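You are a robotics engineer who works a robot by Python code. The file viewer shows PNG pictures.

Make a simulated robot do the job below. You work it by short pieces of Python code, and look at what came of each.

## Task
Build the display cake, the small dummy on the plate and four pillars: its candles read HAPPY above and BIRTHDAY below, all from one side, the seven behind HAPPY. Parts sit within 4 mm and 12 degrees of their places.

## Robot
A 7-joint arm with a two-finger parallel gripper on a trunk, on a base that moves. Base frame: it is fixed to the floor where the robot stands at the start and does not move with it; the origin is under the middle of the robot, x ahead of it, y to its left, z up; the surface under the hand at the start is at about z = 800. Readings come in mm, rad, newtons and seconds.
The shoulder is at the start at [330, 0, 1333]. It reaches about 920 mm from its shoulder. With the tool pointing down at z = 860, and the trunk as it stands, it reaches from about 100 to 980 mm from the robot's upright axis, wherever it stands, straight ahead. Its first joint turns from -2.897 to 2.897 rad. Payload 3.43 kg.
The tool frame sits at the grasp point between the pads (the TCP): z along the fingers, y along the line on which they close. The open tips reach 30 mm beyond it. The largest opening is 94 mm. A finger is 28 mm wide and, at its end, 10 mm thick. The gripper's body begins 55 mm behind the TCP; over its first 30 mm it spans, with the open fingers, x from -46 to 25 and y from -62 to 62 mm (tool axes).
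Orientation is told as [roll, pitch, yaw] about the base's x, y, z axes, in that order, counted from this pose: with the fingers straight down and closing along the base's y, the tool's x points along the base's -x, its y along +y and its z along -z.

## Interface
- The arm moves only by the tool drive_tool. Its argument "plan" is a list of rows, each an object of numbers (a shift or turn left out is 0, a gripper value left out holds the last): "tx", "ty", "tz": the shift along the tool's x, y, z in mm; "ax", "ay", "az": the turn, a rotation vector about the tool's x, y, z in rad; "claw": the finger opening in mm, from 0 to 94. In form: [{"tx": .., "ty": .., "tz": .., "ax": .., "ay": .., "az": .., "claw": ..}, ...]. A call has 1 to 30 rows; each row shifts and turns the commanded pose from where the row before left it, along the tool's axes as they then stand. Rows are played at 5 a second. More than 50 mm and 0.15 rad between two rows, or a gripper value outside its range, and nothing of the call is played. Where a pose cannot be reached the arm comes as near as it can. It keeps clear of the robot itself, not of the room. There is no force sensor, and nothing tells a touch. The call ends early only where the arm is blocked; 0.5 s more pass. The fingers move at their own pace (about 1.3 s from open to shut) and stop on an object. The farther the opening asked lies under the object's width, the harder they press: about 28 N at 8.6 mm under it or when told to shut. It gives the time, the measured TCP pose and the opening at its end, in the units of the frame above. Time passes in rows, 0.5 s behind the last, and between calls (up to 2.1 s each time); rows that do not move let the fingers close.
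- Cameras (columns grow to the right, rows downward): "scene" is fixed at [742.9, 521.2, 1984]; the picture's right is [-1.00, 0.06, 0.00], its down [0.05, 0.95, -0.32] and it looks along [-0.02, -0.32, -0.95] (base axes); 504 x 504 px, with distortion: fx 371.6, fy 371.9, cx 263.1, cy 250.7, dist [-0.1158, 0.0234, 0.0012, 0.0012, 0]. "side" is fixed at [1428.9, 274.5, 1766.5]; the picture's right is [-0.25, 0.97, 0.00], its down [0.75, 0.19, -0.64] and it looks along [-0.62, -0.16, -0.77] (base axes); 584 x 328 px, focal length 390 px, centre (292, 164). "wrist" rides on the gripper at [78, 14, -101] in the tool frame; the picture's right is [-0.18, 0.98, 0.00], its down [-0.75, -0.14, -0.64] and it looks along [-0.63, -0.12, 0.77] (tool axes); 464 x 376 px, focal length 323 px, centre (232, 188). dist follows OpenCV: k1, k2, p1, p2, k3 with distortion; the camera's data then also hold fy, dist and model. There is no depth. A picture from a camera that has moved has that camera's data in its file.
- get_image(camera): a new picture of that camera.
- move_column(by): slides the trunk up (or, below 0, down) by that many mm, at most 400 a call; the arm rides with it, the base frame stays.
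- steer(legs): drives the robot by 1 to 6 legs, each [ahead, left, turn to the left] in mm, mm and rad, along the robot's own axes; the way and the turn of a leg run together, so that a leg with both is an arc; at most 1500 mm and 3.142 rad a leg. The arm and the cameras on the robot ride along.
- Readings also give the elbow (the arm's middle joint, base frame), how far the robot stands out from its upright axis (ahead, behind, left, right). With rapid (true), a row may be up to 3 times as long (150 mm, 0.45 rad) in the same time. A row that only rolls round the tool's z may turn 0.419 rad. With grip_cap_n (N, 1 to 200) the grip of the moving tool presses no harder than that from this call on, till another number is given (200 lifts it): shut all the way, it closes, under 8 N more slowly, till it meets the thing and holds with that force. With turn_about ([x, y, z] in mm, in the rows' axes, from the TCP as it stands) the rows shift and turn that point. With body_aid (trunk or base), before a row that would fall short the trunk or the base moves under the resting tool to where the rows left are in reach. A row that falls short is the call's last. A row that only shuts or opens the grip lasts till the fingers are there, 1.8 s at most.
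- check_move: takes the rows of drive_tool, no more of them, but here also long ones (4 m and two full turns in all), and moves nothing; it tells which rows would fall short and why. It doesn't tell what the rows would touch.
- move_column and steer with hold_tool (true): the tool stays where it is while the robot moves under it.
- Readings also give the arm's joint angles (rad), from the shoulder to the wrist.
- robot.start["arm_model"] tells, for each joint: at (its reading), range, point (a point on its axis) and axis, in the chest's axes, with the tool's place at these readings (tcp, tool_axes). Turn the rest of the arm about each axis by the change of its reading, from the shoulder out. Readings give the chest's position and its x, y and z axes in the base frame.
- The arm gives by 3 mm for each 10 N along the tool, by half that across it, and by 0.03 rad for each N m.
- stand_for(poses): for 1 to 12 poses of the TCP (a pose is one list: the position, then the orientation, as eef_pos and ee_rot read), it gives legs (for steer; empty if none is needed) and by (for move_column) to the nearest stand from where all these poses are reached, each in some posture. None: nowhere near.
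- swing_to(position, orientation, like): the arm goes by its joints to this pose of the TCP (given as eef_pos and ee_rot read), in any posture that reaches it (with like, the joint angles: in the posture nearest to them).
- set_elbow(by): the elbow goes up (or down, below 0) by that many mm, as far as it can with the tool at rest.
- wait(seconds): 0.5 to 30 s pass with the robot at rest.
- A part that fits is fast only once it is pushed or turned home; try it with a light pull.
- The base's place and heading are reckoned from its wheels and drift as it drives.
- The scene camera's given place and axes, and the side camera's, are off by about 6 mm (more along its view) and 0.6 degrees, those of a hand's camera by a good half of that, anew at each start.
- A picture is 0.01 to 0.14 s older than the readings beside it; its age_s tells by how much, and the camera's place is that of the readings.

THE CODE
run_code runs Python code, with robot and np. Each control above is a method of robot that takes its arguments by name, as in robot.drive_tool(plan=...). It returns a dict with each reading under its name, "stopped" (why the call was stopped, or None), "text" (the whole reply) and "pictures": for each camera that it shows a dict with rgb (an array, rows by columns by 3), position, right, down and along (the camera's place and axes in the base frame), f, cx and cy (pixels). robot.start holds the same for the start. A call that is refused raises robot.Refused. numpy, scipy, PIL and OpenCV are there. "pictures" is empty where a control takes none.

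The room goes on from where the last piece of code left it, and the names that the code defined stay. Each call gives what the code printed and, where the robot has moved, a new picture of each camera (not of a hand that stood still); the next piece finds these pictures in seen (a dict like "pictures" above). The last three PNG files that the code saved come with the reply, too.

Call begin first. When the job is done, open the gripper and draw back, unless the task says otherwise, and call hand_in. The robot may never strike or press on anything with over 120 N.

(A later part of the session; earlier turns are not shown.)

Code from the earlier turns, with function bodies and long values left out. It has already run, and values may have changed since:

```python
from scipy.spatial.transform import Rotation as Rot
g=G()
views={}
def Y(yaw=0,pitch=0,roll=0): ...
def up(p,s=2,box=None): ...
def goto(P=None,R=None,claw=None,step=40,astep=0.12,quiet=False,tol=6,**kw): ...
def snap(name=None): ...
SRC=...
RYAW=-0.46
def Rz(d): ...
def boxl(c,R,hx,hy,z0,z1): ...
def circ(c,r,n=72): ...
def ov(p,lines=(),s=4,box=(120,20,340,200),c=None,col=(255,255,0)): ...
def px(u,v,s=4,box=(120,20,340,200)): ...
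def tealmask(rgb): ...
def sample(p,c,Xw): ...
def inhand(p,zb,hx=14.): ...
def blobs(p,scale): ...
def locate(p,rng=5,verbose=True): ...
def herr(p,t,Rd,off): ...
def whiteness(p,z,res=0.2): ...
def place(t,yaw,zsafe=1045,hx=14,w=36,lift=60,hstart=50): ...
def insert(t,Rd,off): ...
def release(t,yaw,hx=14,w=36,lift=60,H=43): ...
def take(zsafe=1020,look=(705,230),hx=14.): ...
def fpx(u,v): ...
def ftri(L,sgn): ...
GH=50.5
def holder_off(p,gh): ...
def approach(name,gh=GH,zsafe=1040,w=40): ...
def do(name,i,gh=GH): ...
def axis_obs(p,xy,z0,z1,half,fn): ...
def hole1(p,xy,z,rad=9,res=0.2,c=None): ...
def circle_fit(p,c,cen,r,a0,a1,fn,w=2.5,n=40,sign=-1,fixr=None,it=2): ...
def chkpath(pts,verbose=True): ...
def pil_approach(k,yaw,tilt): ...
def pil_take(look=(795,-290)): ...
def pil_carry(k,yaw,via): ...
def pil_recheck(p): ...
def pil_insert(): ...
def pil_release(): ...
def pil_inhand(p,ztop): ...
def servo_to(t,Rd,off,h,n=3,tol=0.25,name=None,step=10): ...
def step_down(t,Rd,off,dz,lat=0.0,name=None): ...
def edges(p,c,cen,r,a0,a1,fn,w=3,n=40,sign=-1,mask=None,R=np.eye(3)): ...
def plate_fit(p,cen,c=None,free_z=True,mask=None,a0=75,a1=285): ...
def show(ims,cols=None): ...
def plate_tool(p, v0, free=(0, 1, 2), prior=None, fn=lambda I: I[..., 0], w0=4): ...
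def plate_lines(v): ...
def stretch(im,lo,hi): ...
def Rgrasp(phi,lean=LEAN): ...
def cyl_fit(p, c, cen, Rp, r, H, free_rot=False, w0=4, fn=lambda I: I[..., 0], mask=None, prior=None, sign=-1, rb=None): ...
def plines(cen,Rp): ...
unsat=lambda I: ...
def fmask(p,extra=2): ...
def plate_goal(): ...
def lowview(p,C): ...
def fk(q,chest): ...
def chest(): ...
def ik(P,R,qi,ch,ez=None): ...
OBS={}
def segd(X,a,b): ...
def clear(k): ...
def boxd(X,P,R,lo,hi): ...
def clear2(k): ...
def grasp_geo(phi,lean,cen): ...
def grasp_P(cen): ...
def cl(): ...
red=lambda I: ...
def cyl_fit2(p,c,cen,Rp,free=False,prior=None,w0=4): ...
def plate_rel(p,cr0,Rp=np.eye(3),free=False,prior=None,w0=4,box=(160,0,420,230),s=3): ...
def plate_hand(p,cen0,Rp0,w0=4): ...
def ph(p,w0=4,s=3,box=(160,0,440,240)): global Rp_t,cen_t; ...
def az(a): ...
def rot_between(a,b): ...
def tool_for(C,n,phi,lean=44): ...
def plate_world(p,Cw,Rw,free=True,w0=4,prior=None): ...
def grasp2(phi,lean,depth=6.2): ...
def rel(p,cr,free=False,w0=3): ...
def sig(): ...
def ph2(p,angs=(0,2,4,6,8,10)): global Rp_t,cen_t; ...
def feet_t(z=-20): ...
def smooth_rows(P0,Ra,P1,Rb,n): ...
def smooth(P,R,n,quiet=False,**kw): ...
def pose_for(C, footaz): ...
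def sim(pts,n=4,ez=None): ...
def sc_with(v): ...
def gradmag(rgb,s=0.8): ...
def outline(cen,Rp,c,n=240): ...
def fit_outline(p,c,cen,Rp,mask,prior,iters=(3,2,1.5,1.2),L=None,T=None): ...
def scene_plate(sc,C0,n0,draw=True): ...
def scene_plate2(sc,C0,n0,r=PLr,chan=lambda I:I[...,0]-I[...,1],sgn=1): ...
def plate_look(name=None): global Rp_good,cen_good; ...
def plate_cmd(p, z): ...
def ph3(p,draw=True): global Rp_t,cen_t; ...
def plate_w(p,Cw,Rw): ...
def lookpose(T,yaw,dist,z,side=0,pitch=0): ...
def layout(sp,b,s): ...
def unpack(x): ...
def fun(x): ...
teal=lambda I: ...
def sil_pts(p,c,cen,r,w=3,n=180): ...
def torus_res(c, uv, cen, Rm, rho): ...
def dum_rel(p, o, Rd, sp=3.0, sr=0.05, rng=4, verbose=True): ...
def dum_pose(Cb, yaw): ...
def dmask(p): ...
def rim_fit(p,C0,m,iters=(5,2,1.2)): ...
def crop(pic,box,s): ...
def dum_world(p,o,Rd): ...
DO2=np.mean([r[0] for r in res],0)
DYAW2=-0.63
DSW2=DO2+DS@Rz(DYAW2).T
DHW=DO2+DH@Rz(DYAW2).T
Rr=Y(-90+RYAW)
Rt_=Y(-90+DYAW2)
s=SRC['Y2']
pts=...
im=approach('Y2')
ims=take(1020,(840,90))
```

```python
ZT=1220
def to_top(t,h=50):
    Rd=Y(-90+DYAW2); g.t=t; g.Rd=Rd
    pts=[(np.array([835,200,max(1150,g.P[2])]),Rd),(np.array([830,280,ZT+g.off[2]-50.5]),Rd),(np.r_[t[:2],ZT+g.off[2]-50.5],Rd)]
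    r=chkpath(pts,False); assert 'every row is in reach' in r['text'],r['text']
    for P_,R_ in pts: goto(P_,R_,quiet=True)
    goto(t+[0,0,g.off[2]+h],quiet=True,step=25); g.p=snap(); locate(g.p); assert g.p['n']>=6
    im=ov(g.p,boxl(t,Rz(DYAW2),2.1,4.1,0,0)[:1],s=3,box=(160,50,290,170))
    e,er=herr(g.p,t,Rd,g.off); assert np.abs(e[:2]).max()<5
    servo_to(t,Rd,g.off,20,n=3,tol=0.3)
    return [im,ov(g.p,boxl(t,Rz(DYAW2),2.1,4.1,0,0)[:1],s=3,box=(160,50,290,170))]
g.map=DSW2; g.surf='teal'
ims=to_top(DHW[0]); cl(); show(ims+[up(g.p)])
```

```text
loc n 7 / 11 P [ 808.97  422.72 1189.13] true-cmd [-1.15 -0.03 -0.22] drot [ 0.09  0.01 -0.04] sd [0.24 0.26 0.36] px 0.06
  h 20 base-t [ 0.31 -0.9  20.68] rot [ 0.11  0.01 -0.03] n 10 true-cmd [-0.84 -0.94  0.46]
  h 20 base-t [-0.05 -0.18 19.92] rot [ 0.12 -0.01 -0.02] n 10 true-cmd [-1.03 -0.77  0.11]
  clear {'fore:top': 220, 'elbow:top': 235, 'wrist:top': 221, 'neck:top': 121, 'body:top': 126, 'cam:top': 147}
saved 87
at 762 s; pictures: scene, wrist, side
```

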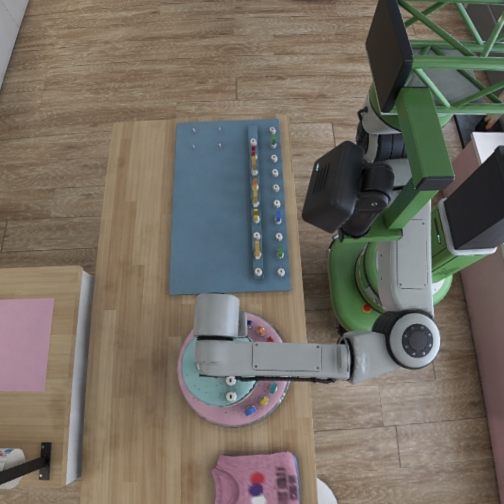

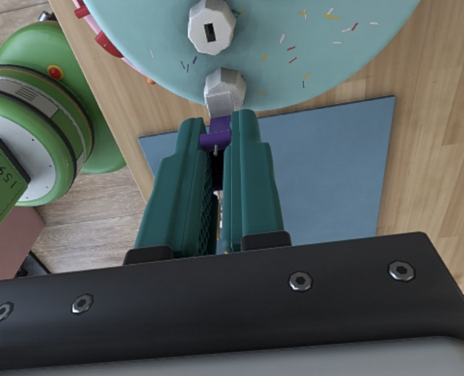

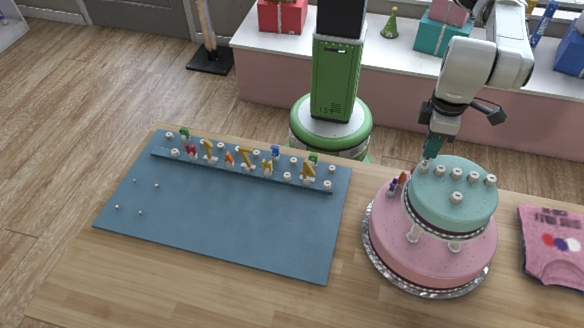

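View /workdir/runs/start0/v87.png

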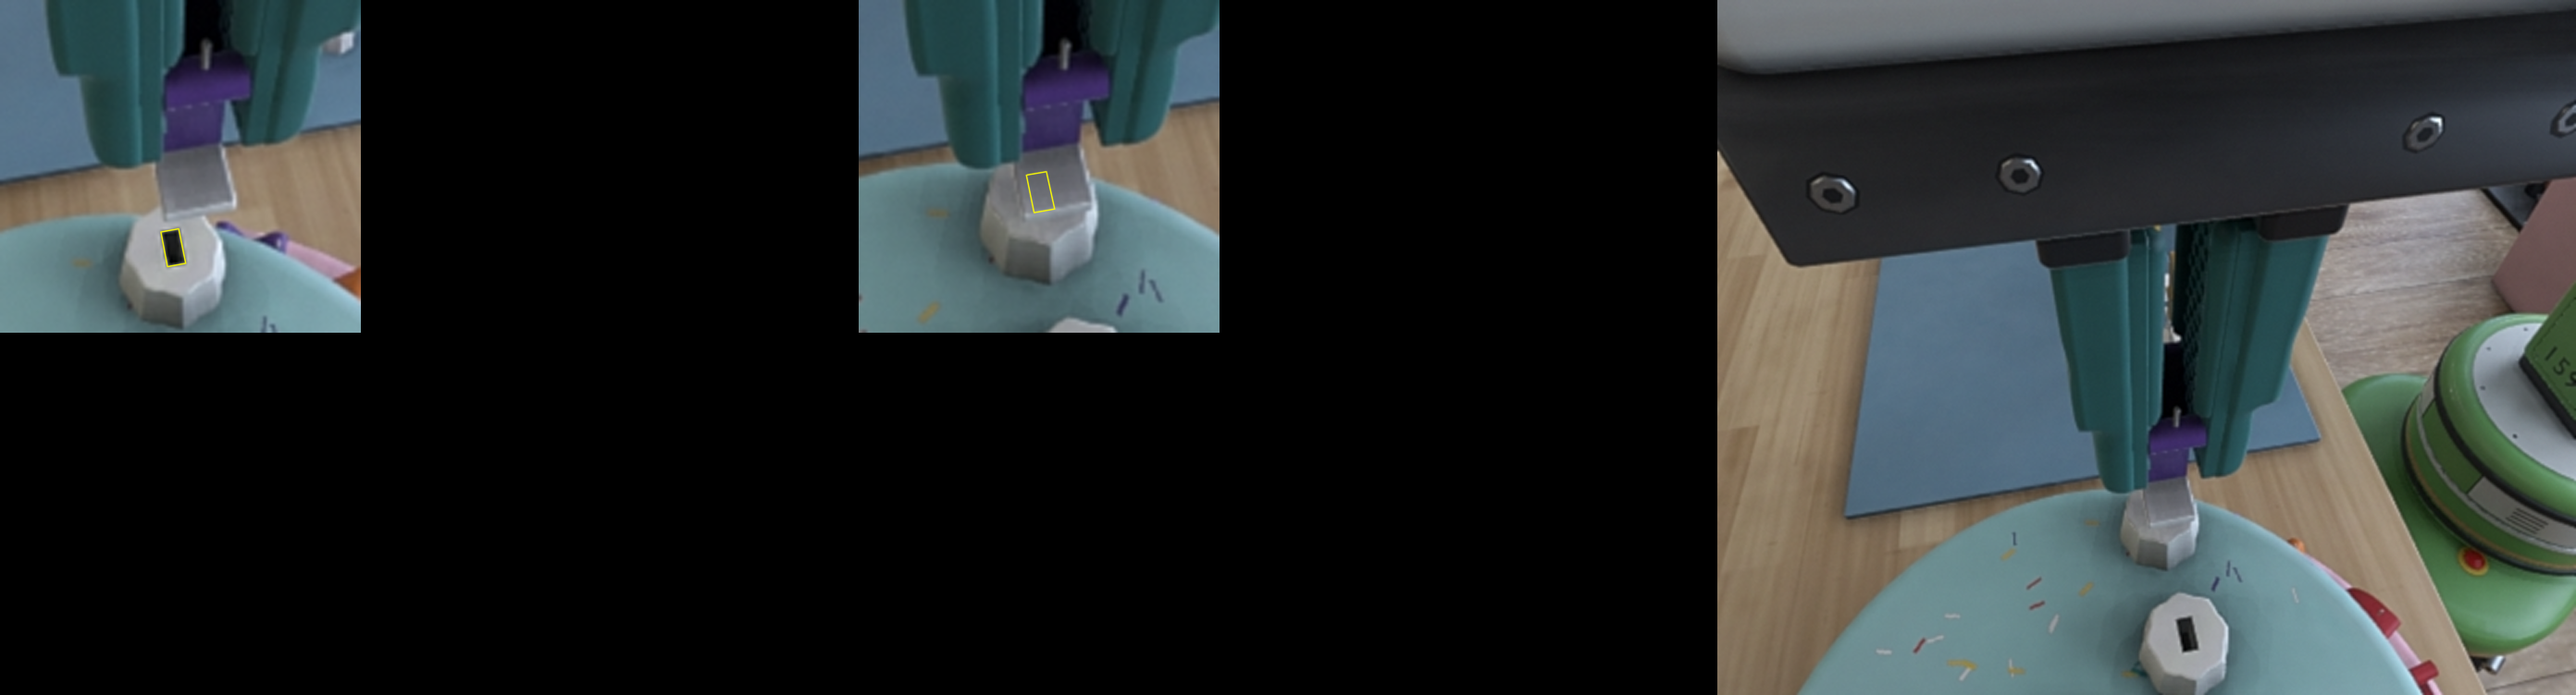

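```python
ims=insert(g.t,g.Rd,g.off); ims+=release(g.t,DYAW2,lift=70); show(ims)
OBS['top']+=[DHW[0]+[0,dy,z] for dy in (-14,0,14) for z in (20,45,52)]
```

```text
dn base-t [ 0.31 -0.64 17.66] rot [ 0.09  0.03 -0.06] n 9 true-cmd [-0.66 -1.29  0.84] w 11.5
  dn base-t [-0.06 -0.06 14.09] rot [ 0.13  0.02 -0.03] n 10 true-cmd [-0.89 -1.07  0.28] w 11.5
  dn base-t [ 0.19  0.05 11.03] rot [ 0.11  0.02 -0.04] n 10 true-cmd [-0.67 -0.97  0.21] w 11.5
  dn base-t [-0.28  0.32  8.47] rot [ 0.09  0.03 -0.06] n 11 true-cmd [-1.07 -0.66  0.65] w 11.5
  dn base-t [0.11 0.06 5.01] rot [ 0.06  0.02 -0.01] n 10 true-cmd [-0.77 -0.81  0.2 ] w 11.5
  dn base-t [ 0.23 -0.5   1.97] rot [0.16 0.01 0.01] n 10 true-cmd [-0.63 -1.43  0.15] w 11.5
  dn base-t [ 0.26 -0.57  0.47] rot [ 0.18  0.04 -0.02] n 10 true-cmd [-0.5  -1.67  0.15] w 11.5
  dn base-t [ 0.24 -0.52  0.18] rot [ 0.16 -0.03 -0.02] n 11 true-cmd [-0.5  -1.77  1.36] w 11.5
  dn base-t [ 0.25 -0.44  0.21] rot [ 0.08 -0.01 -0.11] n 11 true-cmd [-0.4  -1.78  2.9 ] w 11.5
  seated at 0.21 lag 2.65
grip 36 -> 36.5 [] None
saved 88
at 773 s; pictures: scene, wrist, side, v88.png
```

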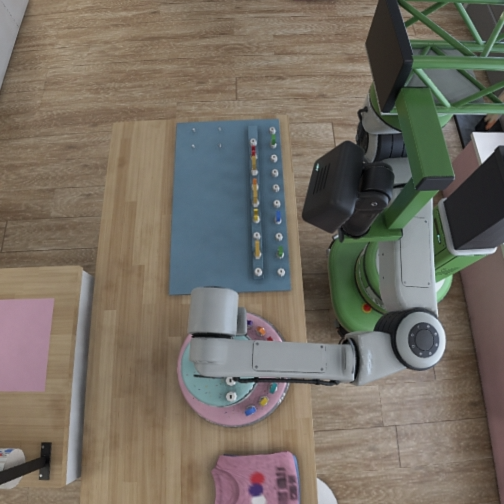

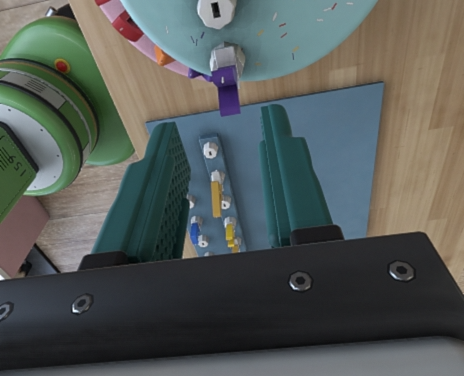

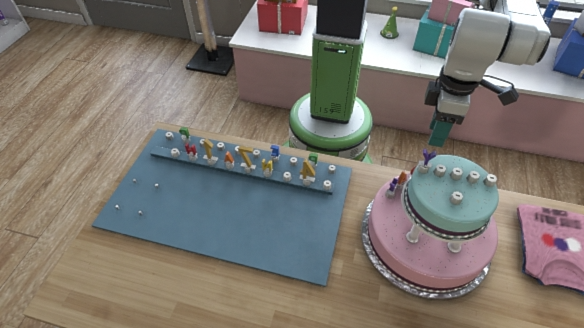

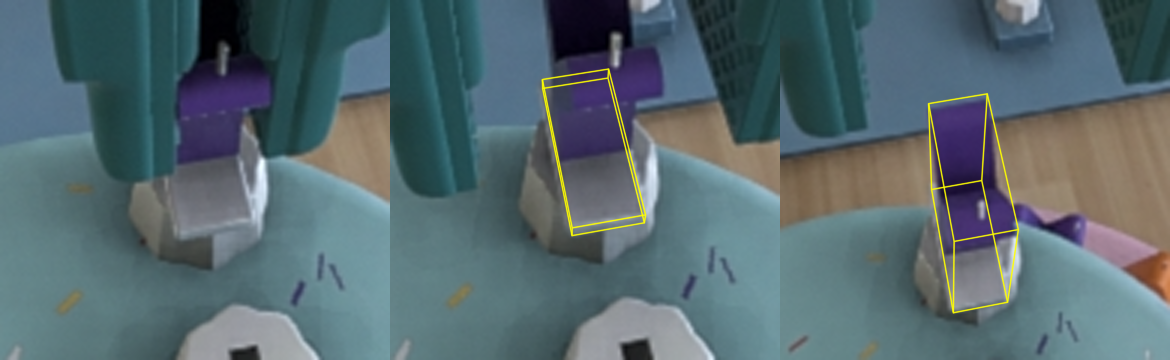

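```python
def insert(t,Rd,off):
    z_ref=[(g.p['Pl']-g.P)[2]]
    for k in range(16):
        e,_=herr(g.p,t,Rd,off); dz=3 if e[2]>5 else 1.3
        e=step_down(t,Rd,off,dz,0.5 if e[2]>14 else (0.2 if e[2]>10 else 0)); lag=(g.p['Pl']-g.P)[2]-np.median(z_ref)
        if e[2]>3: 
            if lag>1.6:
                show([ov(g.p,s=5,box=(160,50,290,170))]); goto(g.P+[0,0,5],quiet=True); g.p=snap(); locate(g.p); raise RuntimeError('early contact')
            z_ref.append((g.p['Pl']-g.P)[2])
        elif lag>1.6: break
        if e[2]<-2.5: show([ov(g.p,s=5,box=(160,50,290,170))]); raise RuntimeError('no seat')
    print('  seated at',round(e[2],2),'lag',round(lag,2)); g.lag=lag
    return [ov(g.p,s=3,box=(160,50,290,170))]
def to_rack(name,gh=GH):
    s=SRC[name]
    pts=[(np.r_[g.P[:2],max(ZT,g.P[2])],g.R),(np.array([830,280,ZT*1.]),Rr),(np.array([820,190,1150.]),Rr),(np.array([770,min(130,s[1]+100),1070.]),Rr)]
    pts=[q for i,q in enumerate(pts) if i or q[0][2]-g.P[2]>1]
    r=chkpath(pts+[(np.r_[s[:2],1040],Rr),(s+[0,0,gh],Rr)],False); assert 'every row is in reach' in r['text'],r['text']
    for P_,R_ in pts: goto(P_,R_,claw=40,quiet=True)
    c=cl(); assert min(c.values())>40
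    return approach(name,gh)
_=dum_world(g.p,DO2,Rz(DYAW2))
im=to_rack('P2'); cl(); show([im,up(views['P2_d'])])
```

```text
dummy origin [ 811.64  496.02 1088.75] centre [ 839.45  495.61 1071.32] yaw -0.85 tilt [0.48 0.32]
  clear {'fore:top': 115, 'elbow:top': 90, 'wrist:top': 224, 'neck:4': 191, 'body:4': 194, 'cam:top': 174}
  holder off [0.  0.3] 0.002 dz 1.85 rpy [ -0.06   0.11 -90.87]
  holder off [1.  0.3] 0.002 dz 0.2 rpy [  0.     0.11 -90.87]
  clear {'fore:4': 101, 'elbow:top': 128, 'wrist:4': 101, 'neck:4': 35, 'body:4': 8, 'cam:4': 64}
saved 89
at 781 s; pictures: scene, wrist, side, v89.png
```

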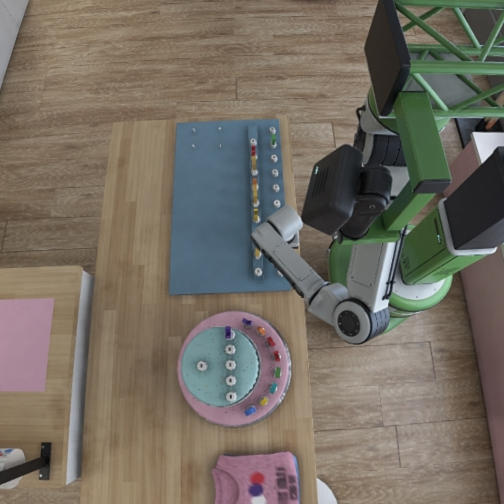

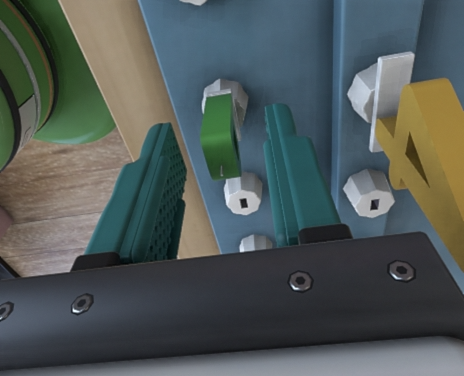

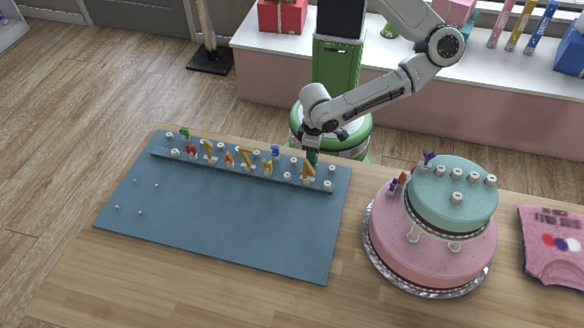

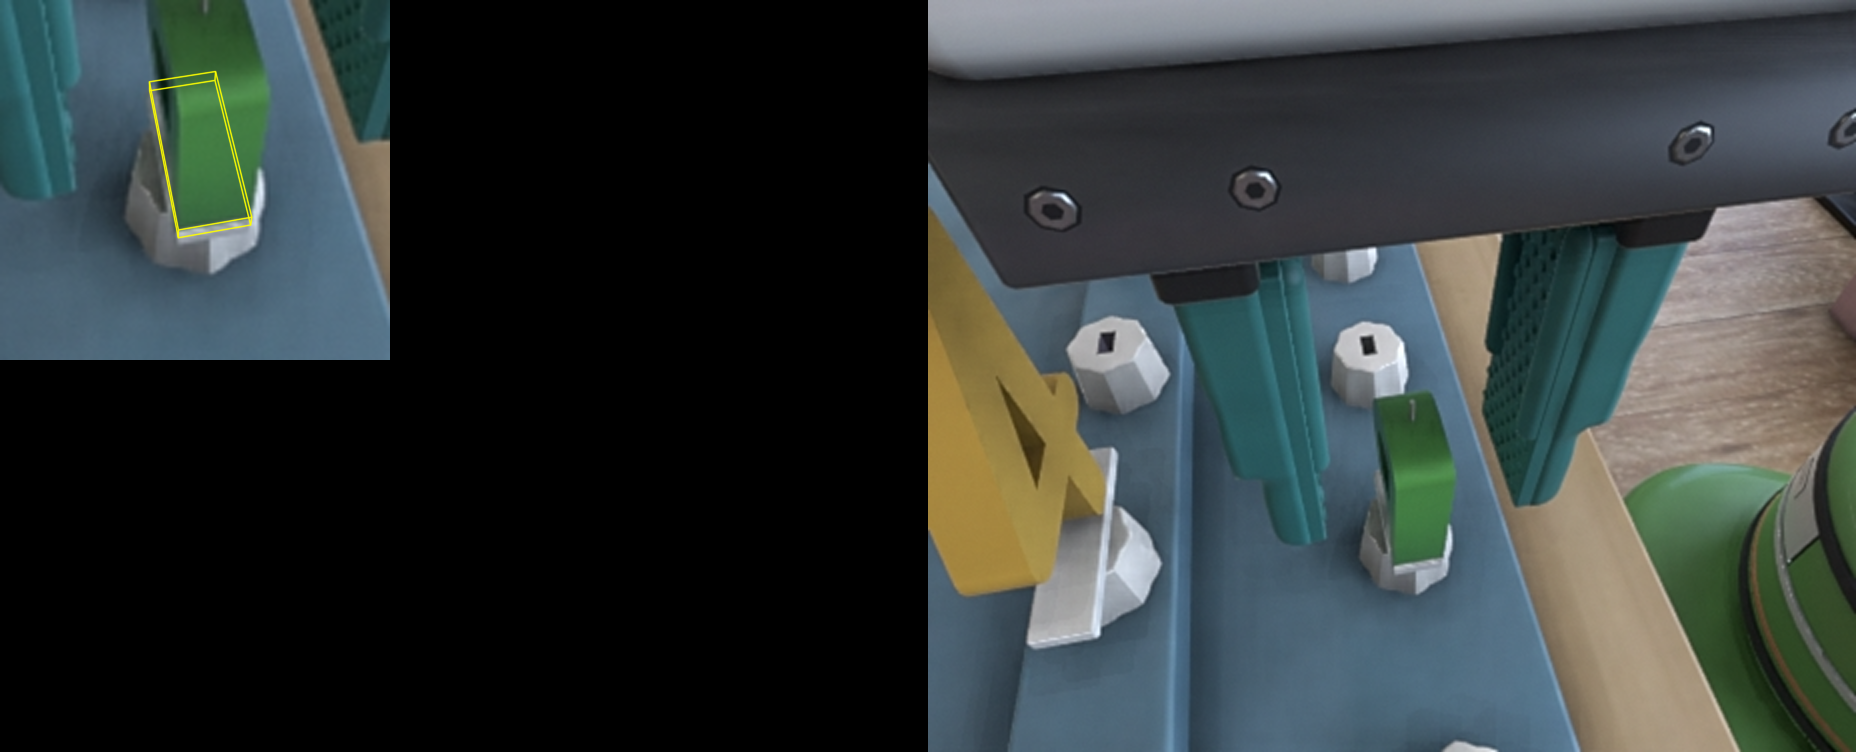

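```python
def finish(k,hx=14,H=43):
    ims=to_top(DHW[k])[:1]; ims+=insert(g.t,g.Rd,g.off); ims+=release(g.t,DYAW2,hx=hx,lift=70,H=H)
    OBS['top']+=[DHW[k]+[0,dy,z] for dy in (-hx,0,hx) for z in (20,H+2,H+9)]
    return ims
ims=take(1020,(840,90)); print(g.ok); c=cl()
if g.ok: ims+=finish(1)
show(ims)
```

```text
grip 0 -> 11.7 [] None
  inhand [ 0.7   0.   50.68] edges [14.9  14.85 14.9  14.9  14.85] width 12.9 grip 11.7
True
  clear {'fore:top': 84, 'elbow:top': 58, 'wrist:top': 252, 'neck:4': 171, 'body:4': 151, 'cam:4': 192}
  loc n 16 / 16 P [ 809.31  458.51 1189.36] true-cmd [-1.2  -0.31  0.05] drot [0.   0.07 0.11] sd [0.23 0.22 0.15] px 0.04
  h 20 base-t [-0.51 -0.19 19.86] rot [0.02 0.12 0.1 ] n 17 true-cmd [-1.66 -0.51 -0.08]
  h 20 base-t [ 0.68 -0.1  19.43] rot [-0.04  0.06  0.11] n 18 true-cmd [-0.84 -0.48 -0.6 ]
  h 20 base-t [-0.13  0.17 19.87] rot [-0.04  0.01  0.16] n 18 true-cmd [-1.28 -0.27 -0.5 ]
  dn base-t [-0.07 -0.44 16.95] rot [-0.    0.04  0.13] n 18 true-cmd [-1.26 -0.83 -0.42] w 11.7
  dn base-t [-0.72 -0.01 14.2 ] rot [0.   0.07 0.11] n 17 true-cmd [-1.91 -0.63 -0.17] w 11.7
  dn base-t [ 0.04 -0.54 11.1 ] rot [0.01 0.09 0.1 ] n 18 true-cmd [-1.5  -1.17 -0.27] w 11.7
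  dn base-t [ 0.27 -0.24  8.61] rot [0.03 0.12 0.1 ] n 18 true-cmd [-1.23 -1.    0.24] w 11.7
  dn base-t [0.27 0.04 5.49] rot [0.02 0.1  0.09] n 18 true-cmd [-1.25 -0.71  0.13] w 11.7
  dn base-t [ 0.27 -0.19  2.4 ] rot [-0.01  0.1   0.11] n 18 true-cmd [-1.24 -0.91  0.03] w 11.7
  dn base-t [ 0.25 -0.22  0.83] rot [-0.01  0.11  0.09] n 18 true-cmd [-1.25 -0.94 -0.24] w 11.7
  dn base-t [ 0.27 -0.03  0.2 ] rot [0.   0.11 0.09] n 18 true-cmd [-1.24 -0.76  0.43] w 11.7
  dn base-t [ 0.27 -0.03  0.21] rot [0.1  0.03 0.13] n 17 true-cmd [-1.31 -0.85  1.74] w 11.7
  seated at 0.21 lag 1.96
grip 36 -> 35.7 [] None
saved 90
at 803 s; pictures: scene, wrist, side
```

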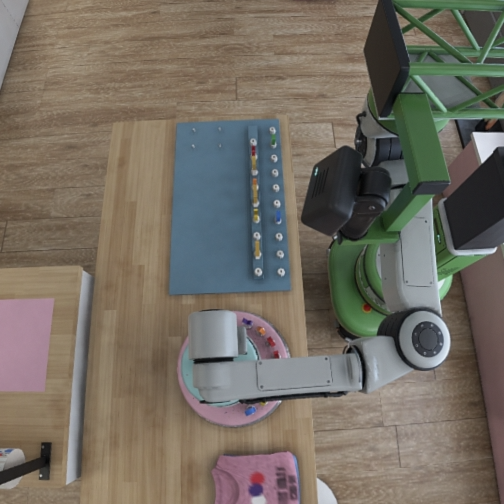

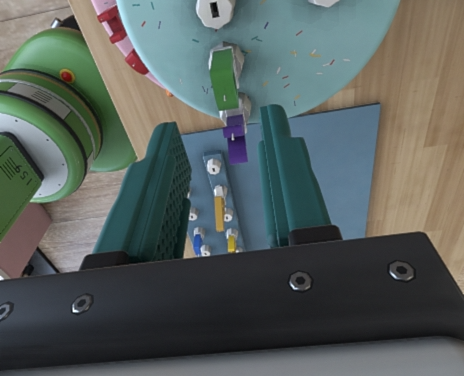

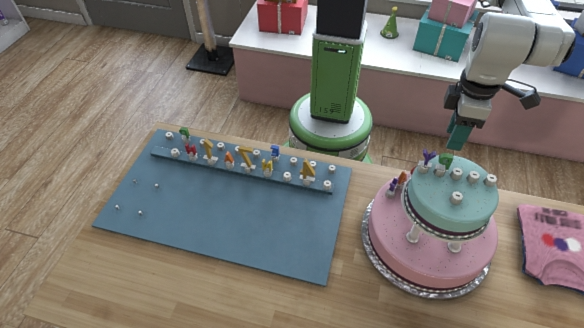

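```python
def simmin(pts,n=6):
    q=np.array(g.last['joint angles']); P0,R0=g.P,g.R; worst={}
    for P1,R1 in pts:
        rv=Rot.from_matrix(R1@R0.T).as_rotvec()
        for f in np.arange(1,n+1)/n:
            q,e=ik(P0+f*(P1-P0),Rot.from_rotvec(rv*f).as_matrix()@R0,q,chest())
            for k,v in clear2(fk(q,chest())).items(): worst[k]=min(v,worst.get(k,999))
        P0,R0=P1,R1
    w=sorted(worst.items(),key=lambda kv:kv[1])[:4]; print('  sim',w); return w[0][1]
def to_rack(name,gh=GH):
    s=SRC[name]
    pts=[(np.r_[g.P[:2],max(ZT,g.P[2])],g.R),(np.array([830,280,ZT*1.]),Rr),(np.array([810,120,1170.]),Rr),(np.array([770,min(20,s[1]+100),1090.]),Rr)]
    pts=[q for i,q in enumerate(pts) if i or q[0][2]-g.P[2]>1]
    r=chkpath(pts+[(np.r_[s[:2],1040],Rr),(s+[0,0,gh],Rr)],False); assert 'every row is in reach' in r['text'],r['text']
    assert simmin(pts)>30
    for P_,R_ in pts: goto(P_,R_,claw=40,quiet=True)
    c=cl(); assert min(c.values())>40
    return approach(name,gh)
def to_top(t,h=50):
    Rd=Y(-90+DYAW2); g.t=t; g.Rd=Rd; dz=g.off[2]-50.5
    pts=[(np.array([820,90,max(1150,g.P[2])]),Rd),(np.array([830,280,ZT+dz]),Rd),(np.r_[t[:2],ZT+dz],Rd)]
    r=chkpath(pts,False); assert 'every row is in reach' in r['text'],r['text']
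    assert simmin(pts)>30
    for P_,R_ in pts: goto(P_,R_,quiet=True)
    goto(t+[0,0,g.off[2]+h],quiet=True,step=25); g.p=snap(); locate(g.p); assert g.p['n']>=6
    im=ov(g.p,boxl(t,Rz(DYAW2),2.1,4.1,0,0)[:1],s=3,box=(160,50,290,170))
    e,er=herr(g.p,t,Rd,g.off); assert np.abs(e[:2]).max()<5
    servo_to(t,Rd,g.off,20,n=3,tol=0.3)
    return [im]
_=dum_world(g.p,DO2,Rz(DYAW2))
im=to_rack('P1'); cl(); show([im,up(views['P1_d'])])
```

```text
dummy origin [ 811.36  495.51 1089.32] centre [ 839.35  495.27 1072.18] yaw -0.62 tilt [-0.13  0.12]
  sim [('elbow:top', 114), ('neck:top', 120), ('body:top', 125), ('cam:top', 150)]
  clear {'fore:7': 309, 'elbow:top': 227, 'wrist:7': 330, 'neck:7': 241, 'body:7': 237, 'cam:7': 238}
  holder off [1.8 0.5] 0.005 dz 0.55 rpy [ -0.11   0.   -90.53]
  holder off [ 0.  -0.7] 0.002 dz -0.47 rpy [ -0.06  -0.06 -90.47]
  holder off [-0.4 -0.1] 0.002 dz -0.19 rpy [ -0.06  -0.06 -90.47]
  clear {'fore:7': 145, 'elbow:7': 121, 'wrist:7': 226, 'neck:7': 198, 'body:7': 202, 'cam:7': 128}
saved 91
at 813 s; pictures: scene, wrist, side, v91.png
```

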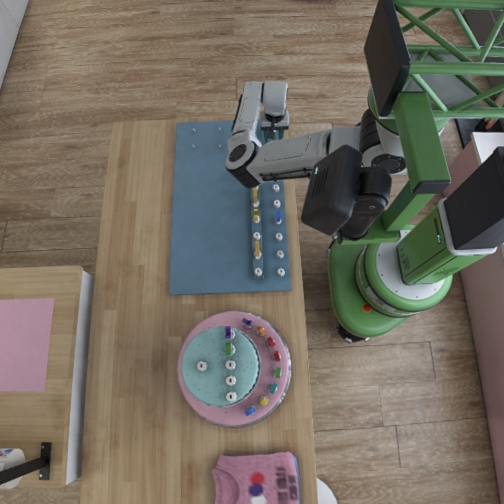

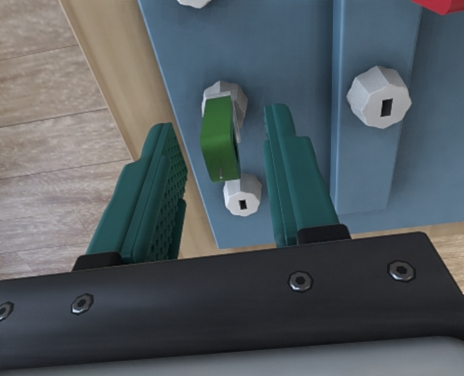

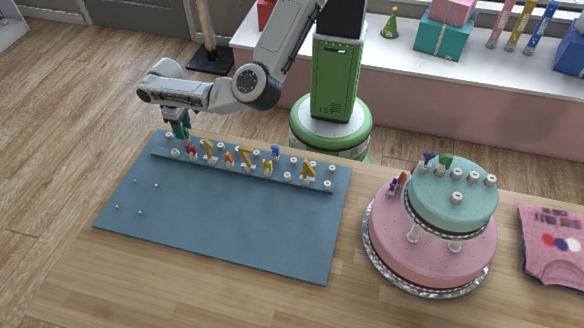

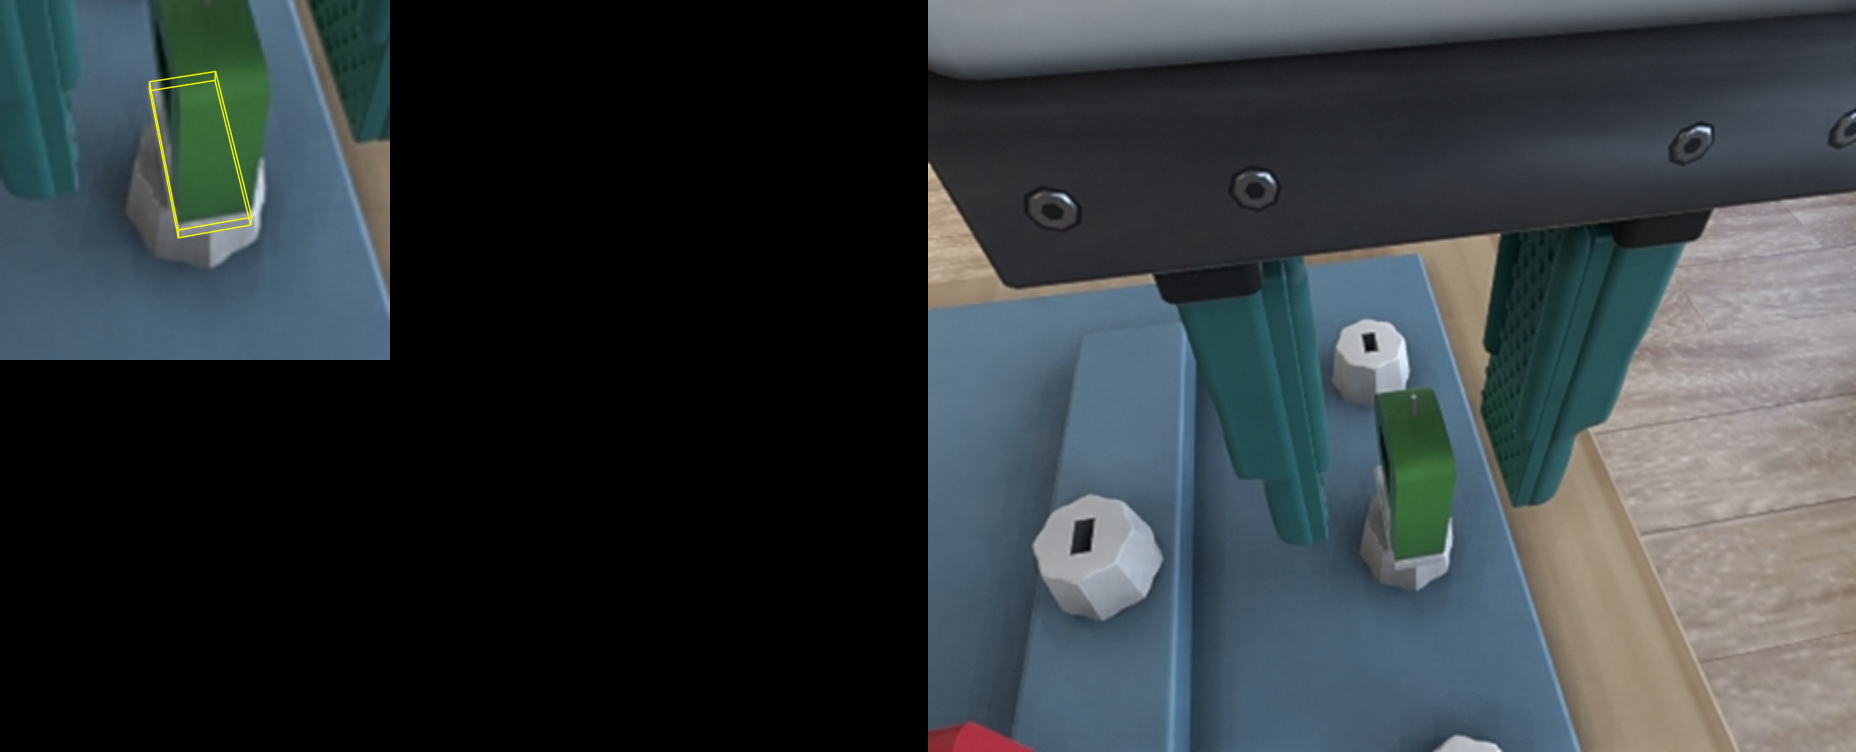

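View /workdir/runs/start0/v90.png

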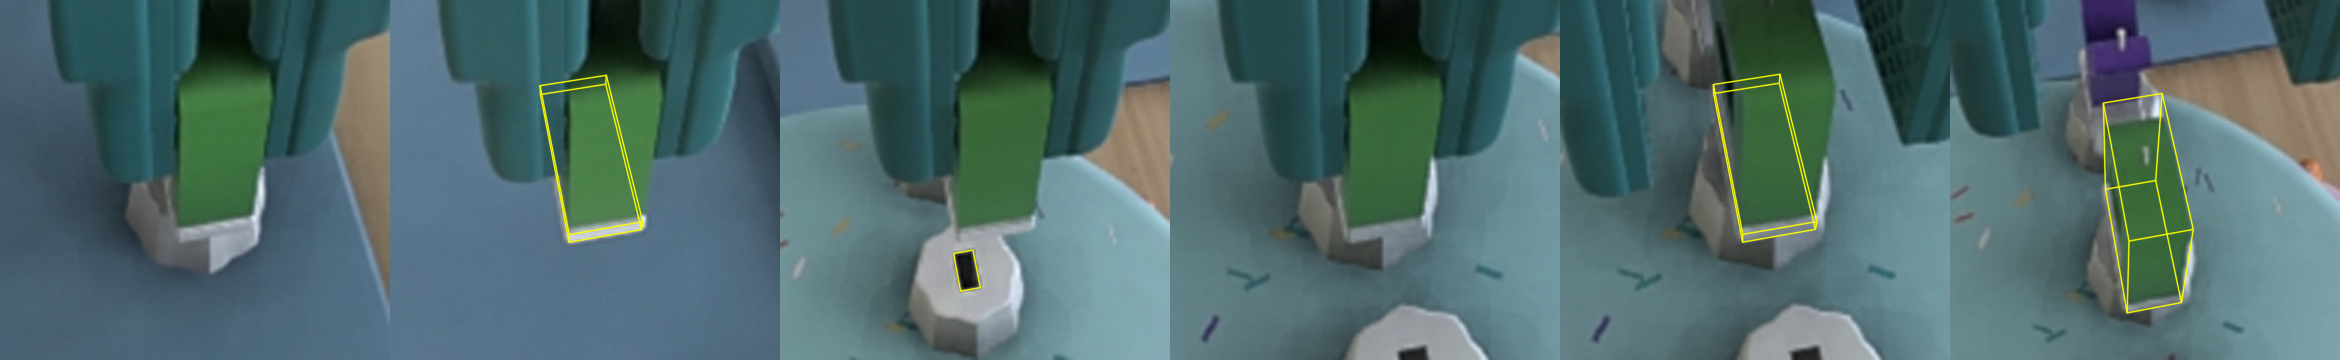

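```python
ims=take(1035,(810,-20)); print(g.ok); c=cl()
if g.ok: ims+=finish(2)
show(ims)
```

```text
grip 0 -> 11.5 [] None
  inhand [-0.5  -0.12 51.03] edges [13.75 13.7  13.7  13.75 13.7 ] width 12.65 grip 11.5
True
  clear {'fore:top': 174, 'elbow:top': 100, 'wrist:7': 259, 'neck:7': 169, 'body:7': 159, 'cam:4': 197}
  sim [('elbow:top', 105), ('neck:top', 130), ('body:top', 135), ('cam:top', 154)]
  loc n 22 / 24 P [ 809.32  494.82 1188.65] true-cmd [-1.59 -0.08 -1.01] drot [0.02 0.12 0.09] sd [0.21 0.18 0.13] px 0.06
  h 20 base-t [-0.33 -0.06 20.52] rot [0.01 0.12 0.11] n 24 true-cmd [-1.92 -0.12 -0.49]
  h 20 base-t [-0.39 -0.14 20.65] rot [0.02 0.1  0.09] n 25 true-cmd [-2.19 -0.25 -0.05]
  h 20 base-t [-0.29 -0.93 20.32] rot [0.01 0.11 0.07] n 23 true-cmd [-2.31 -1.12  0.01]
  dn base-t [ 0.16 -0.47 16.94] rot [-0.    0.12  0.09] n 24 true-cmd [-2.   -1.12 -0.37] w 11.5
  dn base-t [-0.3   0.58 14.53] rot [0.06 0.14 0.08] n 26 true-cmd [-2.37 -0.35  0.22] w 11.5
  dn base-t [ 0.18 -0.11 11.51] rot [-0.03  0.2   0.09] n 25 true-cmd [-1.98 -0.68  0.2 ] w 11.5
  dn base-t [ 0.15 -0.15  7.99] rot [-0.    0.19  0.09] n 25 true-cmd [-1.99 -0.77 -0.32] w 11.5
  dn base-t [ 0.15 -0.12  4.97] rot [-0.03  0.16  0.1 ] n 23 true-cmd [-2.01 -0.71 -0.34] w 11.5
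  dn base-t [ 0.13 -0.14  3.84] rot [-0.05  0.17  0.09] n 23 true-cmd [-2.02 -0.71 -0.17] w 11.5
  dn base-t [ 0.14 -0.14  2.47] rot [-0.04  0.17  0.09] n 23 true-cmd [-2.01 -0.72 -0.24] w 11.5
  dn base-t [ 0.13 -0.13  0.93] rot [-0.06  0.17  0.11] n 24 true-cmd [-2.03 -0.69 -0.48] w 11.5
  dn base-t [ 0.13 -0.16 -0.14] rot [0.03 0.14 0.12] n 23 true-cmd [-2.05 -0.8  -0.25] w 11.5
  dn base-t [ 0.13 -0.16 -0.16] rot [0.02 0.13 0.13] n 24 true-cmd [-2.06 -0.78  1.03] w 11.5
  dn base-t [ 0.15 -0.16 -0.16] rot [0.03 0.13 0.11] n 23 true-cmd [-2.04 -0.8   2.34] w 11.5
  seated at -0.16 lag 2.5
grip 36 -> 36.1 [] None
saved 92
at 838 s; pictures: scene, wrist, side
```

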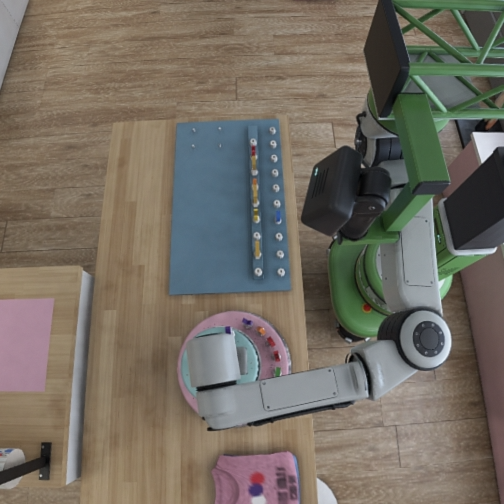

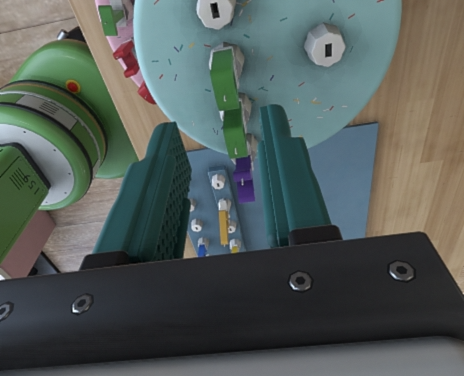

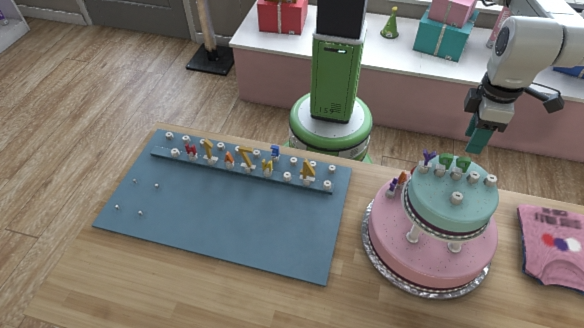

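```python
_=dum_world(g.p,DO2,Rz(DYAW2))
print(np.array(OBS['7']).round()[:12], np.array(OBS['4']).max(0))
OBS['1']=[np.array([726.4,-170+dy,z]) for dy in (-22,-11,0,11,22) for z in (880,926)]+[np.array([726.4,-170,934.])]
s=SRC['A2']; q,e=ik(s+[0,0,45],Rr,np.array([-0.6,0.95,1.9,1.9,-0.8,-1.5,0.2]),chest()); print(clear2(fk(q,chest())))
im=to_rack('A2',45); cl(); show([im,up(views['A2_d'])])
```

```text
dummy origin [ 812.38  495.22 1088.27] centre [ 840.34  494.91 1071.09] yaw -0.65 tilt [-0.04  0.31]
[[727 -24 930]
 [727 -68 930]] [735 162 931]
{'fore:7': 121, 'elbow:4': 105, 'wrist:7': 113, 'neck:7': 21, 'body:1': 17, 'cam:7': 33}
  sim [('elbow:top', 90), ('neck:top', 120), ('body:top', 125), ('cam:top', 150)]
  clear {'fore:top': 174, 'elbow:top': 91, 'wrist:7': 312, 'neck:7': 214, 'body:7': 216, 'cam:4': 240}
  holder off [-1.2 -0.3] 0.049 dz -0.95 rpy [  0.23   0.06 -90.53]
  holder off [-0.2  0.5] 0.05 dz -0.13 rpy [  0.23  -0.06 -90.53]
  clear {'fore:7': 123, 'elbow:4': 122, 'wrist:7': 113, 'neck:7': 22, 'body:1': 16, 'cam:7': 33}
saved 93
at 847 s; pictures: scene, wrist, side, v93.png
```

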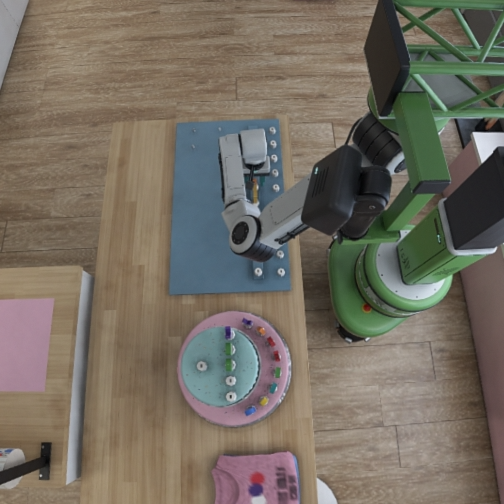

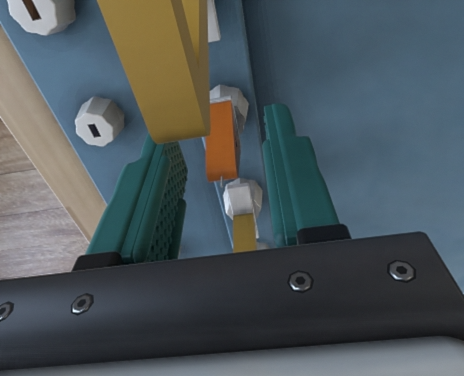

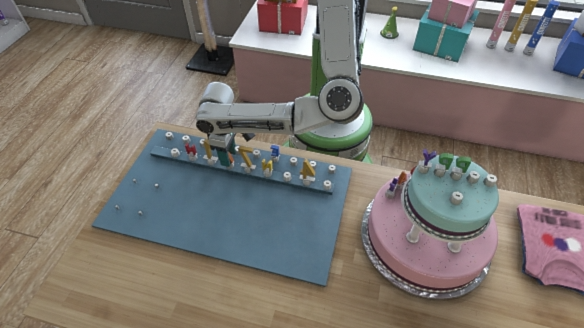

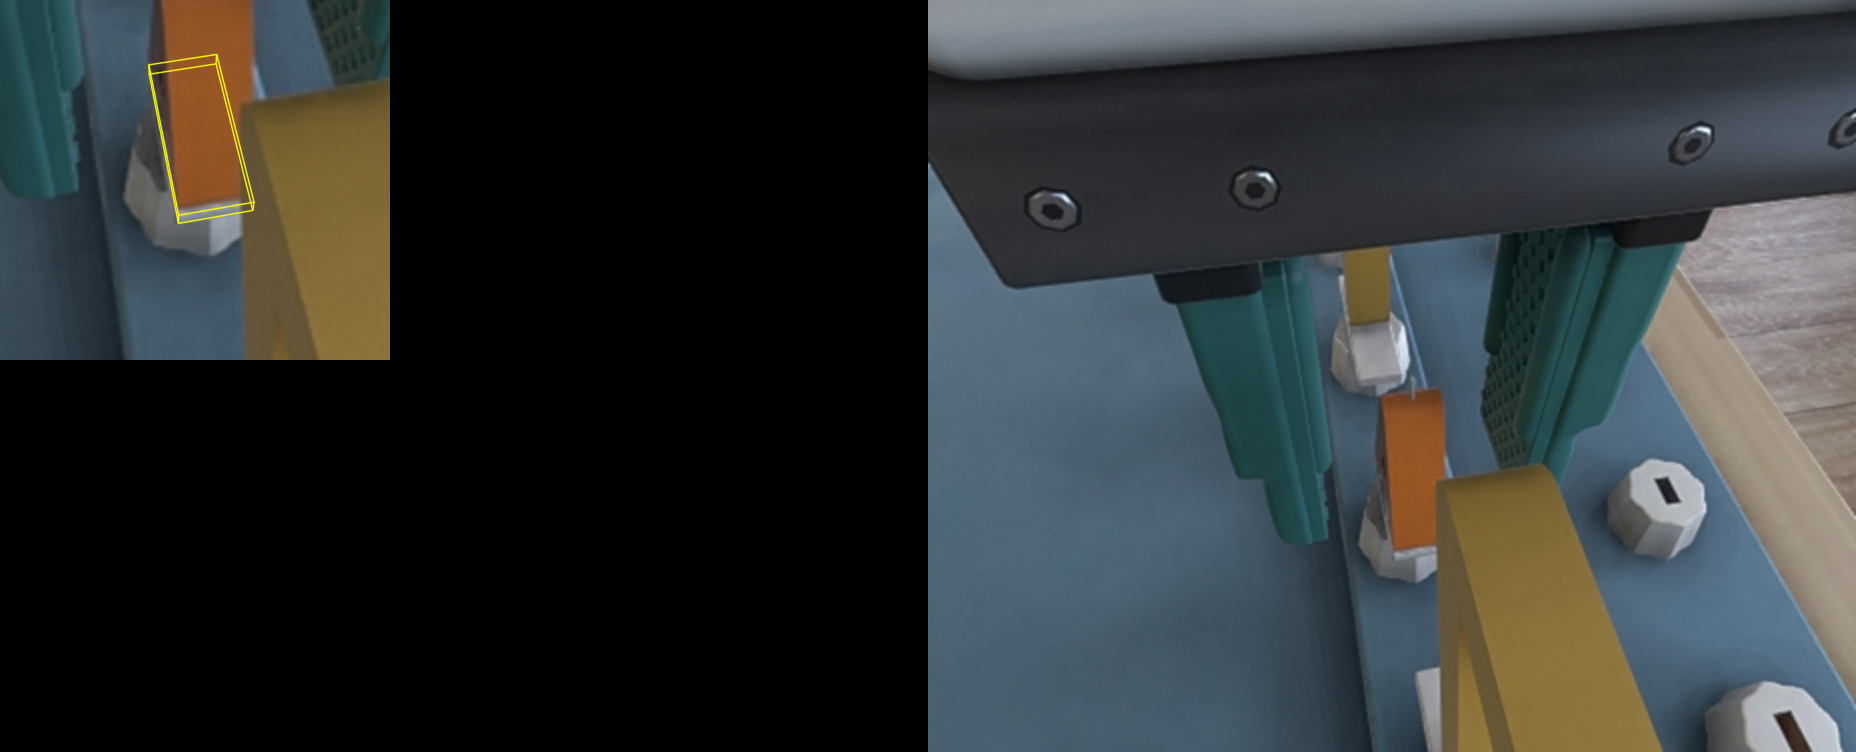

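View /workdir/runs/start0/v92.png

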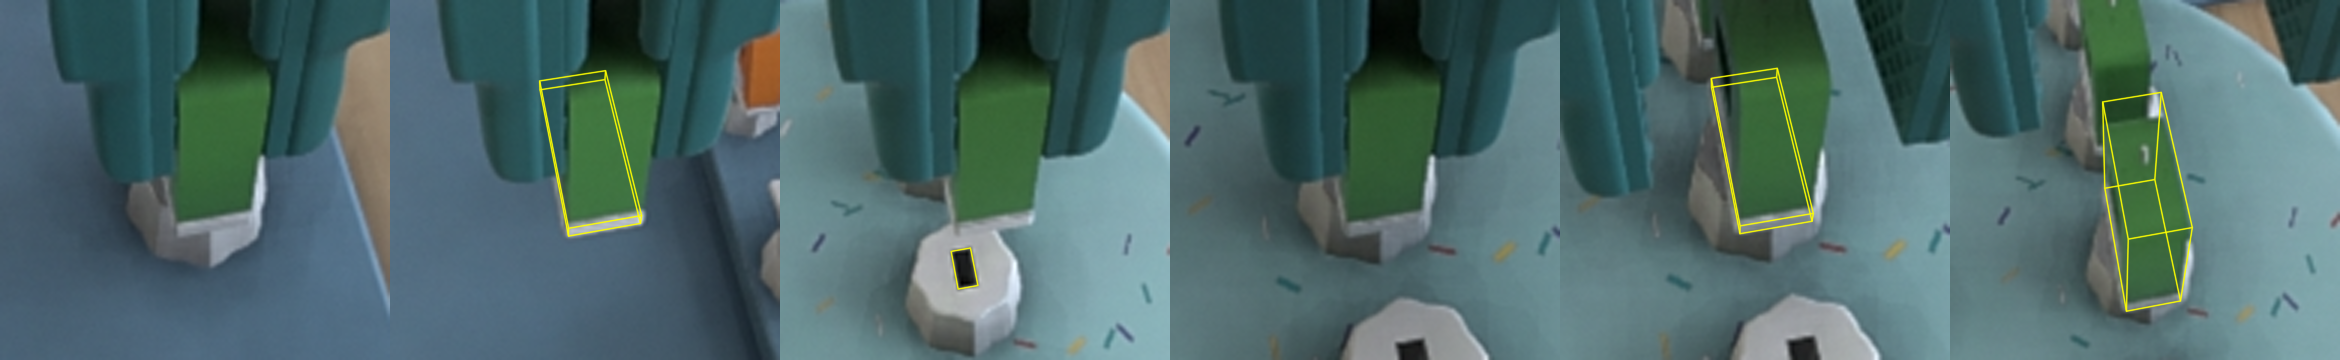

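```python
ims=take(1035,(810,-20)); print(g.ok); c=cl()
if g.ok: ims+=finish(3)
show(ims); _=dum_world(g.p,DO2,Rz(DYAW2))
```

```text
grip 0 -> 11.8 [] None
  inhand [-0.3  -0.12 45.68] edges [13.9 13.9 13.9 13.9 13.9] width 12.65 grip 11.8
True
  clear {'fore:top': 164, 'elbow:top': 86, 'wrist:7': 260, 'neck:7': 170, 'body:7': 159, 'cam:4': 197}
  sim [('elbow:top', 89), ('neck:top', 125), ('body:top', 130), ('fore:top', 149)]
  loc n 26 / 30 P [ 810.02  530.69 1184.6 ] true-cmd [-1.28 -0.28  0.29] drot [ 0.02 -0.16  0.11] sd [0.18 0.14 0.16] px 0.05
  h 20 base-t [-1.07 -0.11 19.61] rot [ 0.04 -0.19  0.14] n 26 true-cmd [-2.38 -0.4  -0.09]
  h 20 base-t [ 0.35  0.07 19.41] rot [ 0.01 -0.18  0.12] n 23 true-cmd [-1.59 -0.26 -0.53]
  h 20 base-t [-0.57  0.4  19.95] rot [-0.01 -0.17  0.13] n 23 true-cmd [-2.29  0.12 -0.35]
  dn base-t [-0.35 -0.58 16.87] rot [ 0.01 -0.2   0.13] n 23 true-cmd [-2.39 -0.67 -0.42] w 11.8
  dn base-t [-0.09 -0.13 14.59] rot [ 0.04 -0.14  0.12] n 24 true-cmd [-2.25 -0.53  0.3 ] w 11.8
  dn base-t [ 0.14 -0.19 11.41] rot [-0.04 -0.11  0.13] n 23 true-cmd [-2.04 -0.6   0.12] w 11.8
  dn base-t [ 0.11 -0.21  8.85] rot [-0.   -0.11  0.15] n 26 true-cmd [-2.05 -0.68  0.55] w 11.8
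  dn base-t [ 0.09 -0.19  5.35] rot [-0.07 -0.11  0.17] n 26 true-cmd [-2.06 -0.62  0.05] w 11.8
  dn base-t [ 0.12 -0.22  2.98] rot [-0.08 -0.06  0.16] n 22 true-cmd [-1.99 -0.63  0.69] w 11.8
  dn base-t [ 0.11 -0.25  1.53] rot [-0.02 -0.12  0.2 ] n 24 true-cmd [-2.05 -0.72  0.53] w 11.8
  dn base-t [ 0.08 -0.22  0.  ] rot [ 0.01 -0.1   0.2 ] n 24 true-cmd [-2.07 -0.71  0.31] w 11.8
  dn base-t [ 0.08 -0.45 -0.12] rot [ 0.13 -0.11  0.2 ] n 24 true-cmd [-2.08 -1.04  1.48] w 11.8
  dn base-t [ 0.08 -0.48 -0.15] rot [ 0.14 -0.13  0.21] n 23 true-cmd [-2.08 -1.07  2.75] w 11.8
  seated at -0.15 lag 2.67
grip 36 -> 35.9 [] None
saved 94
  dummy origin [ 811.97  495.95 1088.47] centre [ 839.89  495.59 1071.23] yaw -0.82 tilt [0.08 0.18]
at 870 s; pictures: scene, wrist, side
```

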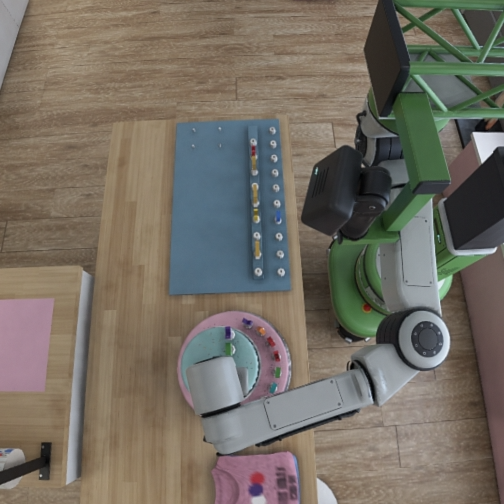

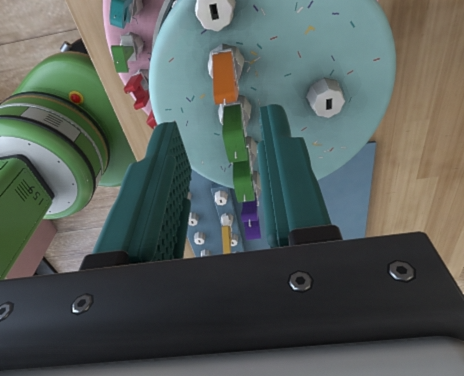

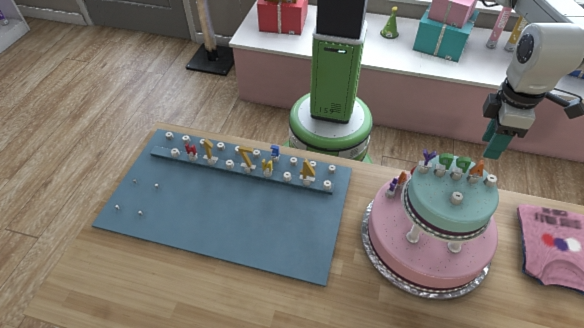

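```python
im=to_rack('H2'); cl(); show([im,up(views['H2_d'])])
```

```text
sim [('elbow:top', 109), ('neck:top', 115), ('body:top', 120), ('cam:top', 145)]
  clear {'fore:top': 289, 'elbow:top': 168, 'wrist:1': 308, 'neck:1': 212, 'body:1': 210, 'cam:7': 238}
  holder off [-0.8 -0.7] 0.002 dz 0.25 rpy [  0.11   0.11 -90.47]
  holder off [0.6 0.1] 0.002 dz 0.13 rpy [  0.11   0.   -90.47]
  clear {'fore:1': 129, 'elbow:7': 139, 'wrist:1': 120, 'neck:1': 29, 'body:1': 27, 'cam:1': 33}
saved 95
at 880 s; pictures: scene, wrist, side, v95.png
```

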